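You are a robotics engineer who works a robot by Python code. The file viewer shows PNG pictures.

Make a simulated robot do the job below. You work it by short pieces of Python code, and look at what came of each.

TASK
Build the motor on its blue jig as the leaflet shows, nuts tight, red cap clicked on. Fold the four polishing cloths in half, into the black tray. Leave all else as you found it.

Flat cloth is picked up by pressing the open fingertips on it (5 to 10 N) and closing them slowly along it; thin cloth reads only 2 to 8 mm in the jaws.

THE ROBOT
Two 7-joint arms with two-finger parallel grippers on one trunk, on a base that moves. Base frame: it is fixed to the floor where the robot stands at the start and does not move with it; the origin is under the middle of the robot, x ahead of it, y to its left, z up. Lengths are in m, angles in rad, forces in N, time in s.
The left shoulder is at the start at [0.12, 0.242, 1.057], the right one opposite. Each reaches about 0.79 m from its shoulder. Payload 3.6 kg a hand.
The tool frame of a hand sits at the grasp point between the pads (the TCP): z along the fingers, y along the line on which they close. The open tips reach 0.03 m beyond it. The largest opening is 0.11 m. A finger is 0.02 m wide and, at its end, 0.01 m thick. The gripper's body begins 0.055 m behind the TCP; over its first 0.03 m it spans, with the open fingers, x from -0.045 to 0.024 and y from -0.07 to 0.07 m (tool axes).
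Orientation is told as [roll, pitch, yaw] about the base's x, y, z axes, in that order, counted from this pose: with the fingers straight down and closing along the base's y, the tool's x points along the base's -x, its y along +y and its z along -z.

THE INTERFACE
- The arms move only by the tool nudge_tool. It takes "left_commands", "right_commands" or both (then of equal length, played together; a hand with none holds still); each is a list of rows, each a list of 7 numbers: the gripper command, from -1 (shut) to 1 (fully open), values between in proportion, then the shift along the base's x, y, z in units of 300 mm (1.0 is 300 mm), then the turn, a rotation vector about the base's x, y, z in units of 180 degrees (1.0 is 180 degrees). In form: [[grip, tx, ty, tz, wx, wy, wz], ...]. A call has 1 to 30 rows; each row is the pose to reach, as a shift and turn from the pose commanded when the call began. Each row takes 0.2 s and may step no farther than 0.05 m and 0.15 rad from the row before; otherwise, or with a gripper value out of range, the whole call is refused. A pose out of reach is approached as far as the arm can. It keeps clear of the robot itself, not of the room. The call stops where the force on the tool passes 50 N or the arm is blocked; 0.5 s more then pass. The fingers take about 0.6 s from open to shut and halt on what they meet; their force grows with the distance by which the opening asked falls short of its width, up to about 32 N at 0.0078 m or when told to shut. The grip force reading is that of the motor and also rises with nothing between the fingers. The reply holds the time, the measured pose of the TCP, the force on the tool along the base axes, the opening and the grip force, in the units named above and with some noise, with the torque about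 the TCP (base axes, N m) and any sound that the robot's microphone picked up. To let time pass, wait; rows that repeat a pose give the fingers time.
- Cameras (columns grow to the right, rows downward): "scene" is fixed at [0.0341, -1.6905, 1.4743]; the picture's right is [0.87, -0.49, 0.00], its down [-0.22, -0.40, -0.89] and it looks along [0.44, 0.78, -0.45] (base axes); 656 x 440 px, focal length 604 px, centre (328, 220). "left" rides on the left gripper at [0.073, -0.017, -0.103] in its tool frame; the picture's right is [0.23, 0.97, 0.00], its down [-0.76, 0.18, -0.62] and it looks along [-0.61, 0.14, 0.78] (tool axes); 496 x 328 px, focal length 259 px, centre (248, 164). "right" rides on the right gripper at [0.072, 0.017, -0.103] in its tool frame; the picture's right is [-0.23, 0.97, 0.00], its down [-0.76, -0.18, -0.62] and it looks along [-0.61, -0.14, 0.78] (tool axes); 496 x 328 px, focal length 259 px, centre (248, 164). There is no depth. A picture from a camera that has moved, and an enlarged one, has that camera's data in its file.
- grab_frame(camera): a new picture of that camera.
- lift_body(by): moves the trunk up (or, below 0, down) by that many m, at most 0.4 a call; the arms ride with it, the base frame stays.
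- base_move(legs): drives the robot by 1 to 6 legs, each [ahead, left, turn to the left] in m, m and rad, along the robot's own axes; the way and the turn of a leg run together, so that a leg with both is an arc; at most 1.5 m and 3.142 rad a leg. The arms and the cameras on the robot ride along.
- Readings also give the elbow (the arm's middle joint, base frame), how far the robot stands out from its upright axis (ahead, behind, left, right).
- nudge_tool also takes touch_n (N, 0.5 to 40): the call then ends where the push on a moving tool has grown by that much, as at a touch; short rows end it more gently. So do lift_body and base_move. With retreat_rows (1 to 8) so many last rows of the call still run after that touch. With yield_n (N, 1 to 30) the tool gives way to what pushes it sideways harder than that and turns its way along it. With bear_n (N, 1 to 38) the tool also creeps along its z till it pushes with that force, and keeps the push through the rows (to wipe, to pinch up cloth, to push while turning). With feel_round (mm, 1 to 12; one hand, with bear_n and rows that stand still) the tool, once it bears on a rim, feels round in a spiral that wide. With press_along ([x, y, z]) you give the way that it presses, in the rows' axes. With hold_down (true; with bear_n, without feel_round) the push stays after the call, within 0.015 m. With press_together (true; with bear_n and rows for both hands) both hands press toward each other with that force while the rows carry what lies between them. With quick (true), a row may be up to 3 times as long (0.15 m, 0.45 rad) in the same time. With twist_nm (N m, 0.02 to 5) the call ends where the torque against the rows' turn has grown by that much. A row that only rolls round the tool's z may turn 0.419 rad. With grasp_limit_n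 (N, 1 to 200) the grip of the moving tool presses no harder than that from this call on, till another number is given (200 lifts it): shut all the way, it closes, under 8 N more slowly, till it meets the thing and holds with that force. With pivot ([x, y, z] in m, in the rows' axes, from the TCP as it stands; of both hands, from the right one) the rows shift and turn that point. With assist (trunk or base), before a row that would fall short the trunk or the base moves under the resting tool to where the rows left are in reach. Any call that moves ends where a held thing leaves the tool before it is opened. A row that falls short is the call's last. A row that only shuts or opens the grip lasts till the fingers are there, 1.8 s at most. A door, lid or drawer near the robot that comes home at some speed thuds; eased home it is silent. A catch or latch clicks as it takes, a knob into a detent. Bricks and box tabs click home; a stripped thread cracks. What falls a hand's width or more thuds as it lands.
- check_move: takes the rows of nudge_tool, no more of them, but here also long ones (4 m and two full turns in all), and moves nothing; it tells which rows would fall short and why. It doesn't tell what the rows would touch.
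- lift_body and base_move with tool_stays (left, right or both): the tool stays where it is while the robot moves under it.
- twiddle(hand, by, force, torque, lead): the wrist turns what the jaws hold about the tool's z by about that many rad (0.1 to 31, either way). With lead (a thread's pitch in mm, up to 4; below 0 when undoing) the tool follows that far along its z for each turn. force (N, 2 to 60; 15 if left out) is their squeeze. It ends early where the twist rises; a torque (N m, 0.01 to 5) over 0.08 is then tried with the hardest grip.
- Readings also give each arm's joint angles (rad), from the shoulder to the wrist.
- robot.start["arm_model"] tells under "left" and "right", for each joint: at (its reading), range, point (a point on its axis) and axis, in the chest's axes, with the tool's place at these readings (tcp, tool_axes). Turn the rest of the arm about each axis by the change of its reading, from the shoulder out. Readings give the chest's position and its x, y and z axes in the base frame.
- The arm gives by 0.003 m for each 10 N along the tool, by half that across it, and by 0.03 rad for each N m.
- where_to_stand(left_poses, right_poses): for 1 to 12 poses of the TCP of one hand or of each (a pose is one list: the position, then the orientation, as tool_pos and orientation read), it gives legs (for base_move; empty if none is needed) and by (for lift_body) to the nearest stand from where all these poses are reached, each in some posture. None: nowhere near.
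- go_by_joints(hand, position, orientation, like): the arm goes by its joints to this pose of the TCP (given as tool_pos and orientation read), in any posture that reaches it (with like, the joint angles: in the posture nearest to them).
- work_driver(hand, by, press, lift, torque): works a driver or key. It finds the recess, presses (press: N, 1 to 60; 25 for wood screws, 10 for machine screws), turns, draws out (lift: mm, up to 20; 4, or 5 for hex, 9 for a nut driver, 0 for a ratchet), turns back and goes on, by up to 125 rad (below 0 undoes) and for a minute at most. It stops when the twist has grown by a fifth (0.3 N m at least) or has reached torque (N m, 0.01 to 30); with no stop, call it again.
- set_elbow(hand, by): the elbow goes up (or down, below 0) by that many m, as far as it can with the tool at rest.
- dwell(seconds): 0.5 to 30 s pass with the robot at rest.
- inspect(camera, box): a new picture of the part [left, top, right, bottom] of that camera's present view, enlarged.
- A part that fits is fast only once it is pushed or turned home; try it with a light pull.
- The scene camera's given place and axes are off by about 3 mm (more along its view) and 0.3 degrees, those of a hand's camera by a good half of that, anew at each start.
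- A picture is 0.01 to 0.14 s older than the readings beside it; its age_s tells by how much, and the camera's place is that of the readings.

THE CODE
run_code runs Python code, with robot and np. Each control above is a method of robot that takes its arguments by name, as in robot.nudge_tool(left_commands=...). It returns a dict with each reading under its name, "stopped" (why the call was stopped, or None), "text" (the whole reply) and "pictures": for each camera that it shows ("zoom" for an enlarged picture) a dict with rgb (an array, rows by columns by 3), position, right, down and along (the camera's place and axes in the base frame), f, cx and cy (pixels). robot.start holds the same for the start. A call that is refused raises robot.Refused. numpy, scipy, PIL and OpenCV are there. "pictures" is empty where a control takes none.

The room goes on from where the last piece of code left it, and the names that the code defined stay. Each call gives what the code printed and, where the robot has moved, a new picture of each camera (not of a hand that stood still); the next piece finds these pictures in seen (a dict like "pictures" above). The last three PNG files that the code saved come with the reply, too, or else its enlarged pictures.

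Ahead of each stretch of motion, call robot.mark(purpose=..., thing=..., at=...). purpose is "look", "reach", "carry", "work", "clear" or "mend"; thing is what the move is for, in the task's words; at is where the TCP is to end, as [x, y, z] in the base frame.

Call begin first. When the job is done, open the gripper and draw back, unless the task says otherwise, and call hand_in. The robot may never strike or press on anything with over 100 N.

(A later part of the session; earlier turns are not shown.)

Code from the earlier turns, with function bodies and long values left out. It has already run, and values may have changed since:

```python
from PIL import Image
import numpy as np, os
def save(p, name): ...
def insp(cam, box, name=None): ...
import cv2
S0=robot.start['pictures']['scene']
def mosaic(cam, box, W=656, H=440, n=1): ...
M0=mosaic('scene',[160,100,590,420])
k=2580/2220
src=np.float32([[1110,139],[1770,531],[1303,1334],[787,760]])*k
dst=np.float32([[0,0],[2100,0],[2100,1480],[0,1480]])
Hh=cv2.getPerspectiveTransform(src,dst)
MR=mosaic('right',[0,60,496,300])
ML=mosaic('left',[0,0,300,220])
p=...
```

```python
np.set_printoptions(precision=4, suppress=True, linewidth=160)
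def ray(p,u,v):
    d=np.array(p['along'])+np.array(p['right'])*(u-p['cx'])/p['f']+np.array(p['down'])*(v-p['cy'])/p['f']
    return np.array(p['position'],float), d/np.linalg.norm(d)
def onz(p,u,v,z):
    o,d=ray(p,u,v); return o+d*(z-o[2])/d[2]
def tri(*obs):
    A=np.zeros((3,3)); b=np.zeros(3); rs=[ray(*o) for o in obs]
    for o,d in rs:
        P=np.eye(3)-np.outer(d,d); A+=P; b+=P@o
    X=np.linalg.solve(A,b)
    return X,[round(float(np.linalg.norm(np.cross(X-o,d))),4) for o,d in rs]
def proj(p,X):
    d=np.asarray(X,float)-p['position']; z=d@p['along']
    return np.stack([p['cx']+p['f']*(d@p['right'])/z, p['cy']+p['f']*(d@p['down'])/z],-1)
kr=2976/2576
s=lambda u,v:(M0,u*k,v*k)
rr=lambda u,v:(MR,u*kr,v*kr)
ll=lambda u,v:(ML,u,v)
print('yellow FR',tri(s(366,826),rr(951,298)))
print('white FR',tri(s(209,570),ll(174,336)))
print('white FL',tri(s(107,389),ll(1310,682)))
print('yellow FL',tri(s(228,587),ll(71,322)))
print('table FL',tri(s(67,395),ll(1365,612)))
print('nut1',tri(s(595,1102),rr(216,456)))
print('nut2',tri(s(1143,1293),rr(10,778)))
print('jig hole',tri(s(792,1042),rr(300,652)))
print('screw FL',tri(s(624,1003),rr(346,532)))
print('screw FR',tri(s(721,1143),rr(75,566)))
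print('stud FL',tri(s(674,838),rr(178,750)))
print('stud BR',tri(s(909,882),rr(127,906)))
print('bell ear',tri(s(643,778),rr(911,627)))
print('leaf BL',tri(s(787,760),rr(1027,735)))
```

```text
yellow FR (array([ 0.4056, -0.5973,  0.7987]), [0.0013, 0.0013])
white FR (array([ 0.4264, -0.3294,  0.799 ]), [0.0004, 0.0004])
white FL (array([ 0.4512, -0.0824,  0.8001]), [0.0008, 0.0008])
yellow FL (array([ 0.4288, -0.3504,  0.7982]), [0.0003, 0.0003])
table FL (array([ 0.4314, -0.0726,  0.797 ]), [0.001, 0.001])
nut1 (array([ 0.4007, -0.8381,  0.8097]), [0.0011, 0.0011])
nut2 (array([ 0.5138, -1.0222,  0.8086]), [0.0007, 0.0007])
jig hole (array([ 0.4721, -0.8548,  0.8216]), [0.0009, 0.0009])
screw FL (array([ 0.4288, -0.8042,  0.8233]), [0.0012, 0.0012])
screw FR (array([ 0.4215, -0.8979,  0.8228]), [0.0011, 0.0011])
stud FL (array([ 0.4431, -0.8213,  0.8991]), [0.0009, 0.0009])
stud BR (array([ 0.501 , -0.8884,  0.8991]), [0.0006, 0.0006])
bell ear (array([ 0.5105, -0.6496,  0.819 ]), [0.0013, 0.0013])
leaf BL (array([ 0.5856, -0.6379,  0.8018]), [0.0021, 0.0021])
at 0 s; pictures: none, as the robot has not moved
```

```python
ZT=0.797
def S(u,v,z=ZT): return onz(M0,u*k,v*k,z)
for n,(u,v,z) in dict(tFR=(741,1543,ZT),tBR=(2131,1091,ZT),tFL=(67,395,ZT),tBL=(962,252,ZT),
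  yFR=(366,826,ZT),yFL=(228,587,ZT),yBL=(715,501,ZT),wFR=(209,570,ZT),wFL=(107,389,ZT),wBL=(541,325,ZT),wBR=(690,487,ZT),
  bFL=(565,317,ZT),bBL=(955,256,ZT),bFR=(718,476,ZT),pFL=(741,490,ZT),
  leafR=(1304,1341,ZT),leafBaseBR=(1768,1192,ZT),
  spacer=(1788,1006,ZT+.012),spacer_b=(1788,1033,ZT),blk_bear=(1636,892,ZT+.012),blk_ear1=(1623,963,ZT+.004),blk_ear2=(1750,924,ZT+.004),
  nut3=(816,907,ZT+.012),cap=(716,921,ZT+.022),grey=(608,830,ZT+.022),gE1=(643,778,.819),gE2=(714,845,.819),gE3=(572,887,.819),gE4=(505,818,.819),
  blockFRb=(807,1391,ZT),blockBRb=(1015,1355,ZT),blockFLb=(759,1257,ZT),
  jFRb=(713,1221,ZT),jBRb=(996,1143,ZT),jFLb=(600,1058,ZT),
  sFL=(679,1018,.822),sFR=(746,1111,.822),sBR=(908,1068,.822),sBL=(836,978,.822),hole=(792,1042,.822)).items():
    print(n,S(u,v,z))
def vert(p,u,v,xy):
    o,d=ray(p,u,v); t=((np.array(xy)-o[:2])@d[:2])/(d[:2]@d[:2]); return o+d*t
b=S(807,1391); print('block top',vert(M0,807*k,1318*k,b[:2]))
# leaflet top corner: same y-ish plane
for (u,v,y) in [(1772,531,S(1304,1341)[1]),(1110,139,-0.638)]:
    o,d=ray(M0,u*k,v*k); print('leaf top', o+d*(y-o[1])/d[1])
```

```text
tFR [ 0.35   -1.0491  0.797 ]
tBR [ 0.9032 -1.0932  0.797 ]
tFL [ 0.4302 -0.0735  0.797 ]
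tBL [ 0.9815 -0.1214  0.797 ]
yFR [ 0.405  -0.5954  0.797 ]
yFL [ 0.4291 -0.3483  0.797 ]
yBL [ 0.6814 -0.3754  0.797 ]
wFR [ 0.4271 -0.3256  0.797 ]
wFL [ 0.4522 -0.076   0.797 ]
wBL [ 0.7032 -0.1059  0.797 ]
wBR [ 0.6779 -0.3535  0.797 ]
bFL [ 0.7208 -0.1011  0.797 ]
bBL [ 0.9741 -0.1254  0.797 ]
bFR [ 0.6969 -0.3482  0.797 ]
pFL [ 0.6994 -0.3698  0.797 ]
leafR [ 0.5538 -1.0573  0.797 ]
leafBaseBR [ 0.7435 -1.0728  0.797 ]
spacer [ 0.8187 -1.0025  0.809 ]
spacer_b [ 0.8198 -1.0036  0.797 ]
blk_bear [ 0.8237 -0.9125  0.809 ]
blk_ear1 [ 0.7933 -0.9405  0.801 ]
blk_ear2 [ 0.8565 -0.9437  0.801 ]
nut3 [ 0.5317 -0.7615  0.809 ]
cap [ 0.4854 -0.7654  0.819 ]
grey [ 0.478  -0.6824  0.819 ]
gE1 [ 0.5089 -0.6509  0.819 ]
gE2 [ 0.5105 -0.7141  0.819 ]
gE3 [ 0.447  -0.7153  0.819 ]
gE4 [ 0.4452 -0.6529  0.819 ]
blockFRb [ 0.3997 -0.9989  0.797 ]
blockBRb [ 0.4673 -1.0168  0.797 ]
blockFLb [ 0.4176 -0.9311  0.797 ]
jFRb [ 0.4127 -0.9059  0.797 ]
jBRb [ 0.5217 -0.9157  0.797 ]
jFLb [ 0.4198 -0.798   0.797 ]
sFL [ 0.4416 -0.822   0.822 ]
sFR [ 0.4367 -0.8853  0.822 ]
sBR [ 0.4994 -0.8907  0.822 ]
sBL [ 0.5048 -0.8271  0.822 ]
hole [ 0.4707 -0.856   0.822 ]
block top [ 0.3999 -0.999   0.8268]
leaf top [ 0.7147 -1.0573  1.0543]
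leaf top [ 0.7416 -0.638   1.0574]
at 0 s; pictures: none, as the robot has not moved
```

```python
MA=mosaic('scene',[0,0,260,440]); save(MA,'ma.png')
print('gusset',S(1601,1069,ZT+.003), S(1440,1116,ZT+.003))
r=robot.where_to_stand(right_poses=[[0.824,-0.912,0.83,0,0,0]]); print(r['text'])
r=robot.where_to_stand(left_poses=[[0.824,-0.912,0.83,0,0,0]]); print(r['text'])
r=robot.where_to_stand(right_poses=[[0.824,-0.912,0.83,0,0,0],[0.47,-0.856,0.85,0,0,0],[0.47,-0.856,1.1,0,0,0],[0.824,-0.912,1.12,0,0,0]]); print(r['text'])
print(r.keys())
```

```text
gusset [ 0.739 -0.99   0.8  ] [ 0.6684 -0.984   0.8   ]
legs: [[0.3, -0.525, 0.0]]
by: 0.1
legs: [[0.15, -0.675, 0.0], [0.0, 0.0, -1.047]]
by: 0.0
legs: [[0.3, -0.45, 0.0], [0.0, 0.0, 0.524]]
by: 0.1
dict_keys(['stopped', 'text', 'legs', 'by', 'pictures'])
at 0 s; pictures: scene
```

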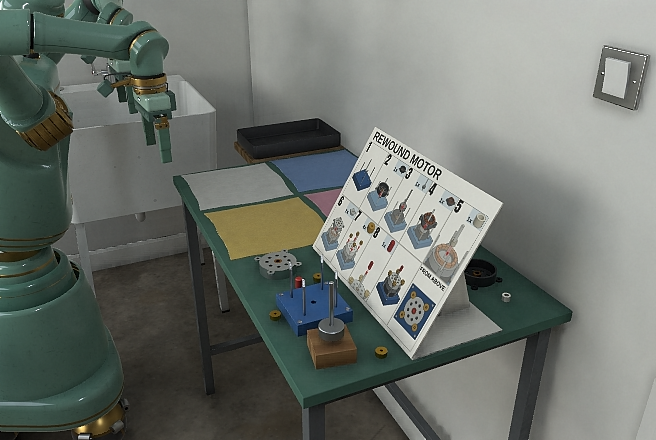

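View /workdir/runs/start0/ma.png

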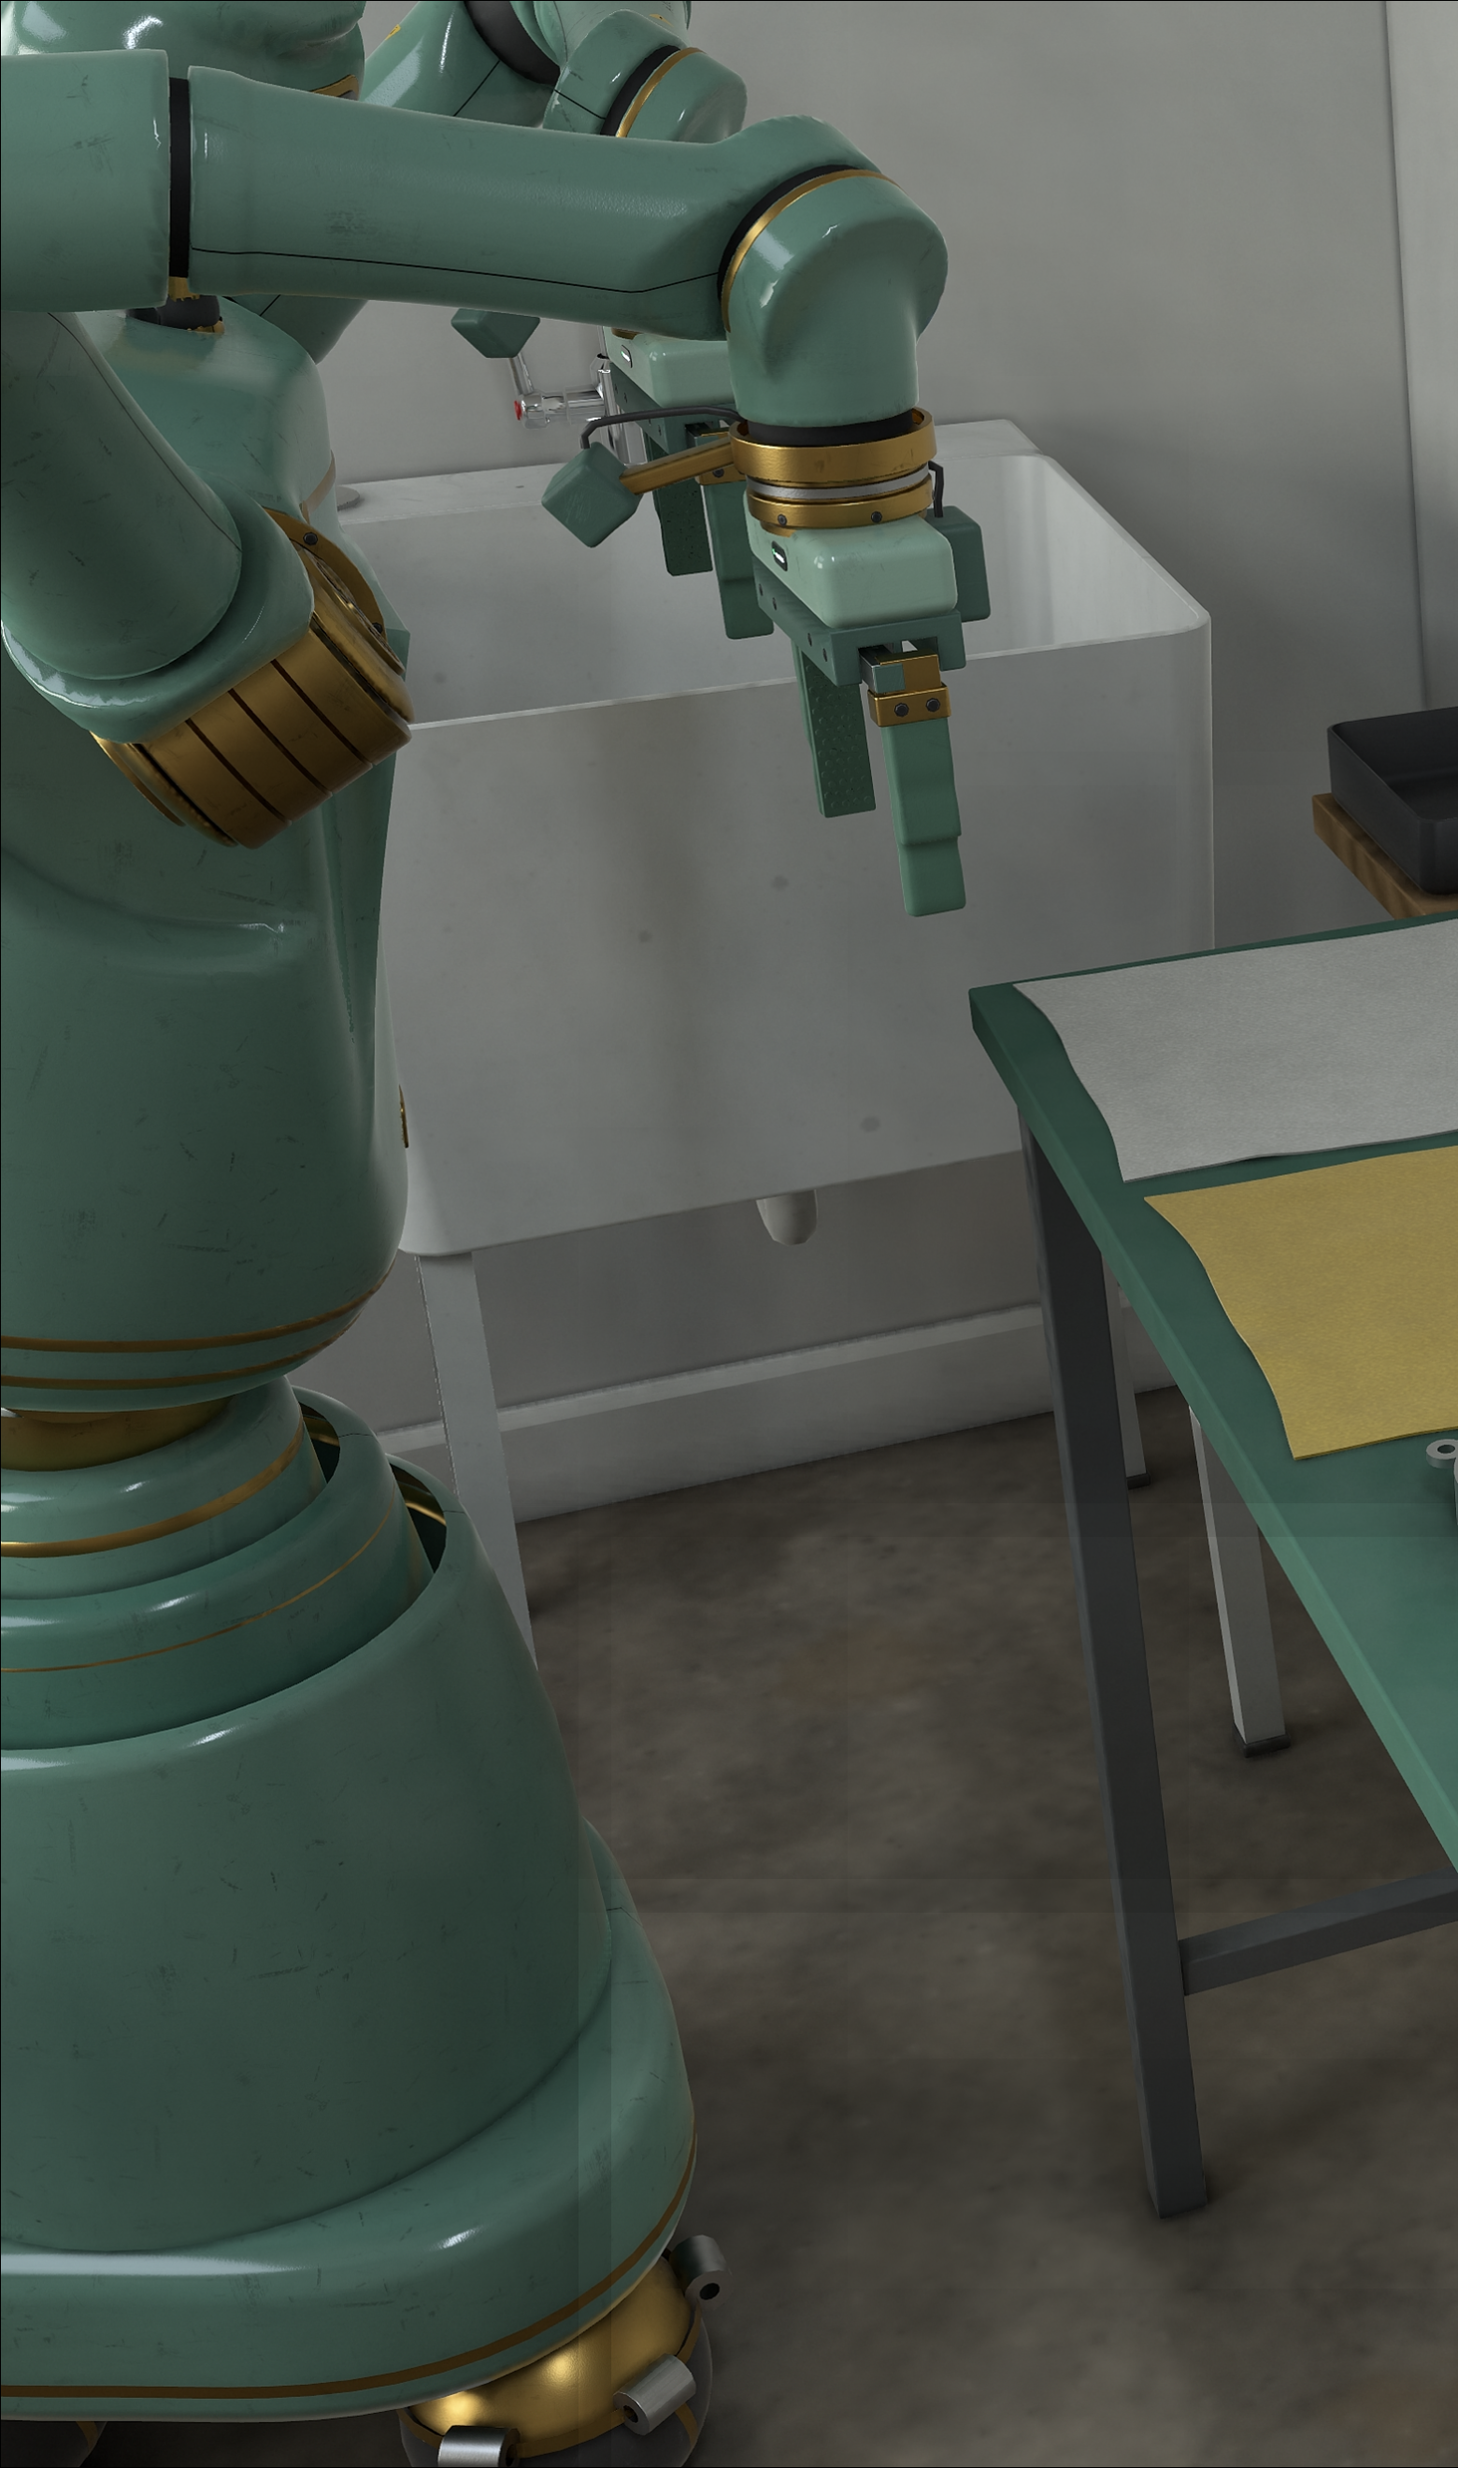

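```python
from scipy.spatial.transform import Rotation as Rot
from scipy.optimize import least_squares
AM=robot.start['arm_model']
R0=np.diag([-1.,1,-1])
def rpy2R(o): return Rot.from_euler('xyz',o).as_matrix()@R0
def R2rpy(R): return Rot.from_matrix(R@R0.T).as_euler('xyz')
def rotm(a,t):
    K=np.array([[0,-a[2],a[1]],[a[2],0,-a[0]],[-a[1],a[0],0]]); return np.eye(3)+np.sin(t)*K+(1-np.cos(t))*K@K
MOD={}
for h in ('left','right'):
    m=AM[h]; ax=np.array(m['axis']); ax/=np.linalg.norm(ax,axis=1)[:,None]
    MOD[h]=dict(at=np.array(m['at']),rng=np.array(m['range']),pt=np.array(m['point']),ax=ax,tcp=np.array(m['tcp']),R=np.array(m['tool_axes']).T)
def fk(h,q,chest):
    m=MOD[h]; R=chest[1].copy(); t=chest[0].copy(); pts=[];axs=[]
    for i in range(7):
        pts.append(R@m['pt'][i]+t); axs.append(R@m['ax'][i])
        Ri=rotm(m['ax'][i],q[i]-m['at'][i]); ti=m['pt'][i]-Ri@m['pt'][i]
        t=R@ti+t; R=R@Ri
    return R@m['tcp']+t, R@m['R'], np.array(pts), np.array(axs)
def chest_of(r): return (np.array(r['chest position'],float), np.array(r['chest axes'],float).T)
st=robot.start
for h in ('left','right'):
    p,R,pts,axs=fk(h,np.array(st[h+'_joint angles']),chest_of(st))
    print(h,p,st[h+'_tool_pos'],R2rpy(R)); print(pts); print(np.linalg.norm(np.diff(pts,axis=0),axis=1), np.linalg.norm(p-pts[5]))
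    print([round(float(axs[i]@axs[i+1]),3) for i in range(6)])
for d in ([0.3,0,0],[0.45,0,0.0],[0.3,0,0.4],[0.4,0.2,0.4],[0.55,0.2,0.4],[0.2,0.2,0.75]):
    r=robot.check_move(right_commands=[[1,d[0]/.3,d[1]/.3,d[2]/.3,0,0,0]]); print(d,r['text'])
print(r.keys())
```

```text
left [ 0.3406 -0.0636  1.0404] [0.3413, -0.0642, 1.0402] [ 0.0031  0.0032 -0.0017]
[[ 0.1202  0.1737  1.0567]
 [ 0.1202  0.2417  1.0567]
 [ 0.1924  0.245   1.1163]
 [ 0.3619  0.2236  1.2554]
 [ 0.3703  0.1273  1.2597]
 [ 0.3411 -0.0641  1.2305]
 [ 0.341  -0.064   1.1754]]
[0.068  0.0937 0.2203 0.0967 0.1959 0.0551] 0.19007523179406846
[0.0, -0.0, 0.0, 0.0, 0.5, 0.5]
right [ 0.312  -0.4749  1.0558] [0.3126, -0.4754, 1.0557] [ 0.0061 -0.0045  0.0024]
[[ 0.1203 -0.1737  1.0567]
 [ 0.1203 -0.2417  1.0567]
 [ 0.0844 -0.2966  1.1235]
 [ 0.027  -0.4363  1.2839]
 [ 0.1199 -0.4629  1.2857]
 [ 0.3111 -0.476   1.2459]
 [ 0.3114 -0.4757  1.1908]]
[0.068  0.0937 0.2203 0.0967 0.1958 0.055 ] 0.1900617474445564
[0.0, -0.0, 0.0, 0.0, 0.5, 0.5]
[0.3, 0, 0] every row is in reach
[0.45, 0, 0.0] right hand would fall short: row 1 (row 1: joint 2, 5 at its end (1 is at the shoulder); short by 0.124 m and 0.0 rad; no clear posture reaches the last pose from here; it does with the base 0.2 m ahead and 0.0 to the left; with assist the robot looks for a place from which the rows are in reach)
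[0.3, 0, 0.4] right hand would fall short: row 1 (row 1: joint 5 at its end (1 is at the shoulder); short by 0.478 m and 0.017 rad; no clear posture reaches the last pose from here; it does with the base 0.2 m ahead and 0.0 to the left and the trunk moved by 0.3; with assist the robot looks for a place from which the rows are in reach)
[0.4, 0.2, 0.4] right hand would fall short: row 1 (row 1: joint 5 at its end (1 is at the shoulder); short by 0.579 m and 0.017 rad; no clear posture reaches the last pose from here; it does with the base 0.3 m ahead and 0.0 to the left and the trunk moved by 0.15; with assist the robot looks for a place from which the rows are in reach)
[0.55, 0.2, 0.4] right hand would fall short: row 1 (row 1: joint 5 at its end (1 is at the shoulder); short by 0.683 m and 0.017 rad; no clear posture reaches the last pose from here; it does with the base 0.45 m ahead and 0.0 to the left and the trunk moved by 0.15; with assist the robot looks for a place from which the rows are in reach)
[0.2, 0.2, 0.75] right hand would fall short: row 1 (row 1: joint 5 at its end (1 is at the shoulder); short by 0.79 m and 0.0 rad; no clear posture reaches the last pose from here; with assist the robot looks for a place from which the rows are in reach)
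dict_keys(['stopped', 'text', 'right hand would fall short', 'pictures'])
at 0 s; pictures: scene
```

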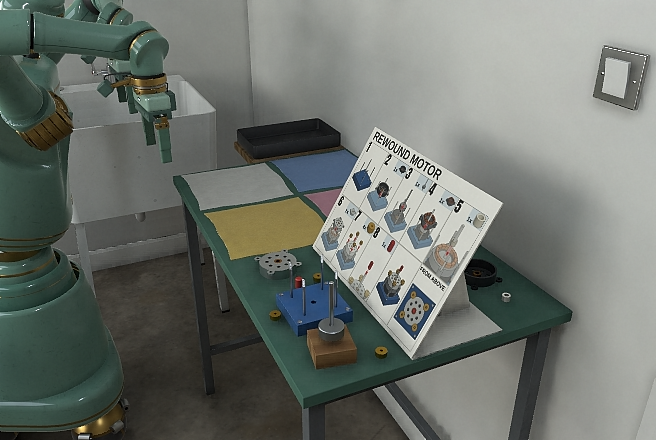

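```python
ka=1560/1484
for (u,v) in [(417,650),(400,830),(385,1000),(412,1150),(405,1270),(295,1405),(385,1465),(462,1525),(545,1700),(595,1850),(665,2000),(705,2150),(740,2310)]:
    P=vert(MA,u*ka,v*ka,[0,0]); print((u,v),P,round(np.hypot(P[0],P[1]),3))
print('table leg FL foot',onz(MA,1180*ka,2256*ka,0),onz(MA,1227*ka,2247*ka,0))
print('bar',vert(MA,1205*ka,1975*ka,onz(MA,1227*ka,2247*ka,0)[:2]),vert(MA,1205*ka,2030*ka,onz(MA,1227*ka,2247*ka,0)[:2]))
print('sink feet',onz(MA,1290*ka,1788*ka,0),onz(MA,1160*ka,1512*ka,0))
print('left wall',onz(MA,530*ka,1550*ka,0),onz(MA,1070*ka,1437*ka,0))
print('back wall skirting',onz(M0,1100*k,1495*k,0),onz(M0,1212*k,1650*k,0))
# right front leg
print('FR leg',[S(735,1600,z) for z in (0.77,)],S(851,1565,0.77))
# cross bar
for z in (0.1,0.15,0.2,0.25): print(z,onz(M0,1175*k,1460*k,z),onz(M0,1340*k,1650*k,z))
p=robot.grab_frame(camera='right')['pictures']['right']
for z in (0.1,0.15,0.2,0.25): print(z,onz(MR,480*kr,0,z),onz(MR,10*kr,290*kr,z),'|',onz(MR,570*kr,5*kr,z),onz(MR,685*kr,240*kr,z))
```

```text
(417, 650) [ 0.2036 -0.0207  1.0022] 0.205
(400, 830) [ 0.1814 -0.016   0.9173] 0.182
(385, 1000) [ 0.1599 -0.012   0.834 ] 0.16
(412, 1150) [ 0.1579 -0.0116  0.7551] 0.158
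(405, 1270) [ 0.1434 -0.0093  0.6918] 0.144
(295, 1405) [ 0.0812 -0.0023  0.6287] 0.081
(385, 1465) [ 0.1151 -0.0055  0.5861] 0.115
(462, 1525) [ 0.1441 -0.0094  0.5439] 0.144
(545, 1700) [ 0.1656 -0.013   0.4306] 0.166
(595, 1850) [ 0.1747 -0.0146  0.3302] 0.175
(665, 2000) [ 0.1943 -0.0186  0.2219] 0.195
(705, 2150) [ 0.1995 -0.0197  0.1116] 0.2
(740, 2310) [ 0.2012 -0.0201 -0.0115] 0.202
table leg FL foot [ 0.4405 -0.1169  0.    ] [ 0.4677 -0.1235  0.    ]
bar [ 0.4722 -0.1248  0.2047] [ 0.469  -0.1238  0.1653]
sink feet [0.668  0.2996 0.    ] [0.712  0.7143 0.    ]
left wall [0.2497 0.9061 0.    ] [0.6855 0.8701 0.    ]
back wall skirting [ 0.9524 -0.3723  0.    ] [ 0.938  -0.5236  0.    ]
FR leg [array([ 0.3498, -1.0444,  0.77  ])] [ 0.3881 -1.0488  0.77  ]
0.1 [ 0.9488 -0.4585  0.1   ] [ 0.9424 -0.6396  0.1   ]
0.15 [ 0.9156 -0.5034  0.15  ] [ 0.9094 -0.6779  0.15  ]
0.2 [ 0.8823 -0.5482  0.2   ] [ 0.8763 -0.7161  0.2   ]
0.25 [ 0.849 -0.593  0.25 ] [ 0.8433 -0.7543  0.25  ]
0.1 [ 0.4141 -1.1205  0.1   ] [ 0.5405 -1.6618  0.1   ] | [ 0.4328 -1.0562  0.1   ] [ 0.63   -1.0675  0.1   ]
0.15 [ 0.4059 -1.0893  0.15  ] [ 0.5263 -1.6049  0.15  ] | [ 0.4236 -1.0279  0.15  ] [ 0.6115 -1.0387  0.15  ]
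0.2 [ 0.3976 -1.058   0.2   ] [ 0.5121 -1.5481  0.2   ] | [ 0.4145 -0.9997  0.2   ] [ 0.593  -1.0099  0.2   ]
0.25 [ 0.3893 -1.0267  0.25  ] [ 0.4978 -1.4912  0.25  ] | [ 0.4053 -0.9715  0.25  ] [ 0.5746 -0.9812  0.25  ]
at 0 s; pictures: none, as the robot has not moved
```

```python
robot.mark(purpose='reach', thing='black end bell', at=[0.3126,-0.4754,1.2757])
r=robot.lift_body(by=0.22); print(r['text'])
```

```text
time: 3.3
left_tool_pos: [0.3424, -0.0638, 1.2596]
left_orientation: [0.003, 0.007, -0.004]
left_force: [0.0, 0.2, -0.2]
left_moment: [-0.02, 0.0, 0.01]
left_grip_width: 0.1099
left_grasp_force: 0.1
left_joint angles: [2.354, 0.017, -1.768, 1.611, 2.8, -1.691, 1.969]
left_elbow: [0.2889, 0.219, 1.4791]
right_tool_pos: [0.3131, -0.4751, 1.2747]
right_orientation: [0.007, 0.0, 0.002]
right_force: [-0.1, -0.2, 0.1]
right_moment: [0.03, -0.02, 0.0]
right_grip_width: 0.1099
right_grasp_force: 0.0
right_joint angles: [0.302, 2.382, -0.283, 1.888, 2.84, -1.644, 0.515]
right_elbow: [0.025, -0.462, 1.502]
trunk travel left (down, up): [-0.395, 0.368]
robot x, y, heading: [-0.0014, -0.0012, 0.004]
stands out: [0.4, 0.27, 0.3, 0.55]
chest position: [0.0286, -0.0004, 1.2814]
chest axes: [[0.997, 0.0001, -0.0768], [0.0, 1.0, 0.0002], [0.0768, -0.0002, 0.997]]
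at 3 s; pictures: scene, right, left
```

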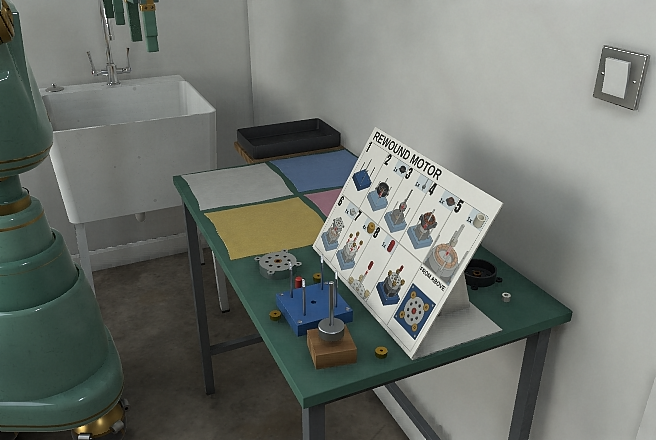

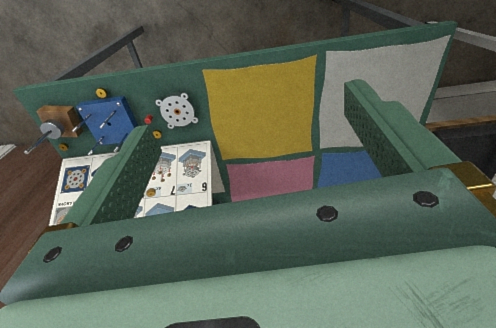

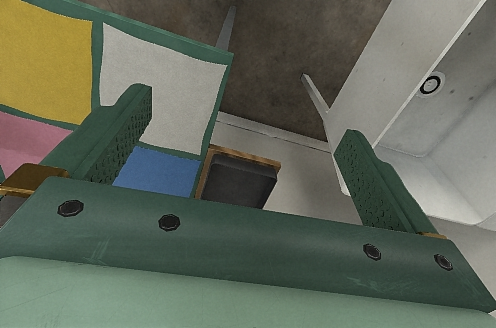

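```python
ST=r
MR1=mosaic('right',[0,20,460,220]); save(MR1,'mr1.png')
ML1=mosaic('left',[0,0,330,220]); save(ML1,'ml1.png')
MA1=mosaic('scene',[0,0,220,440]); save(MA1,'ma1.png')
```

```text
at 3 s; pictures: ml1.png
```

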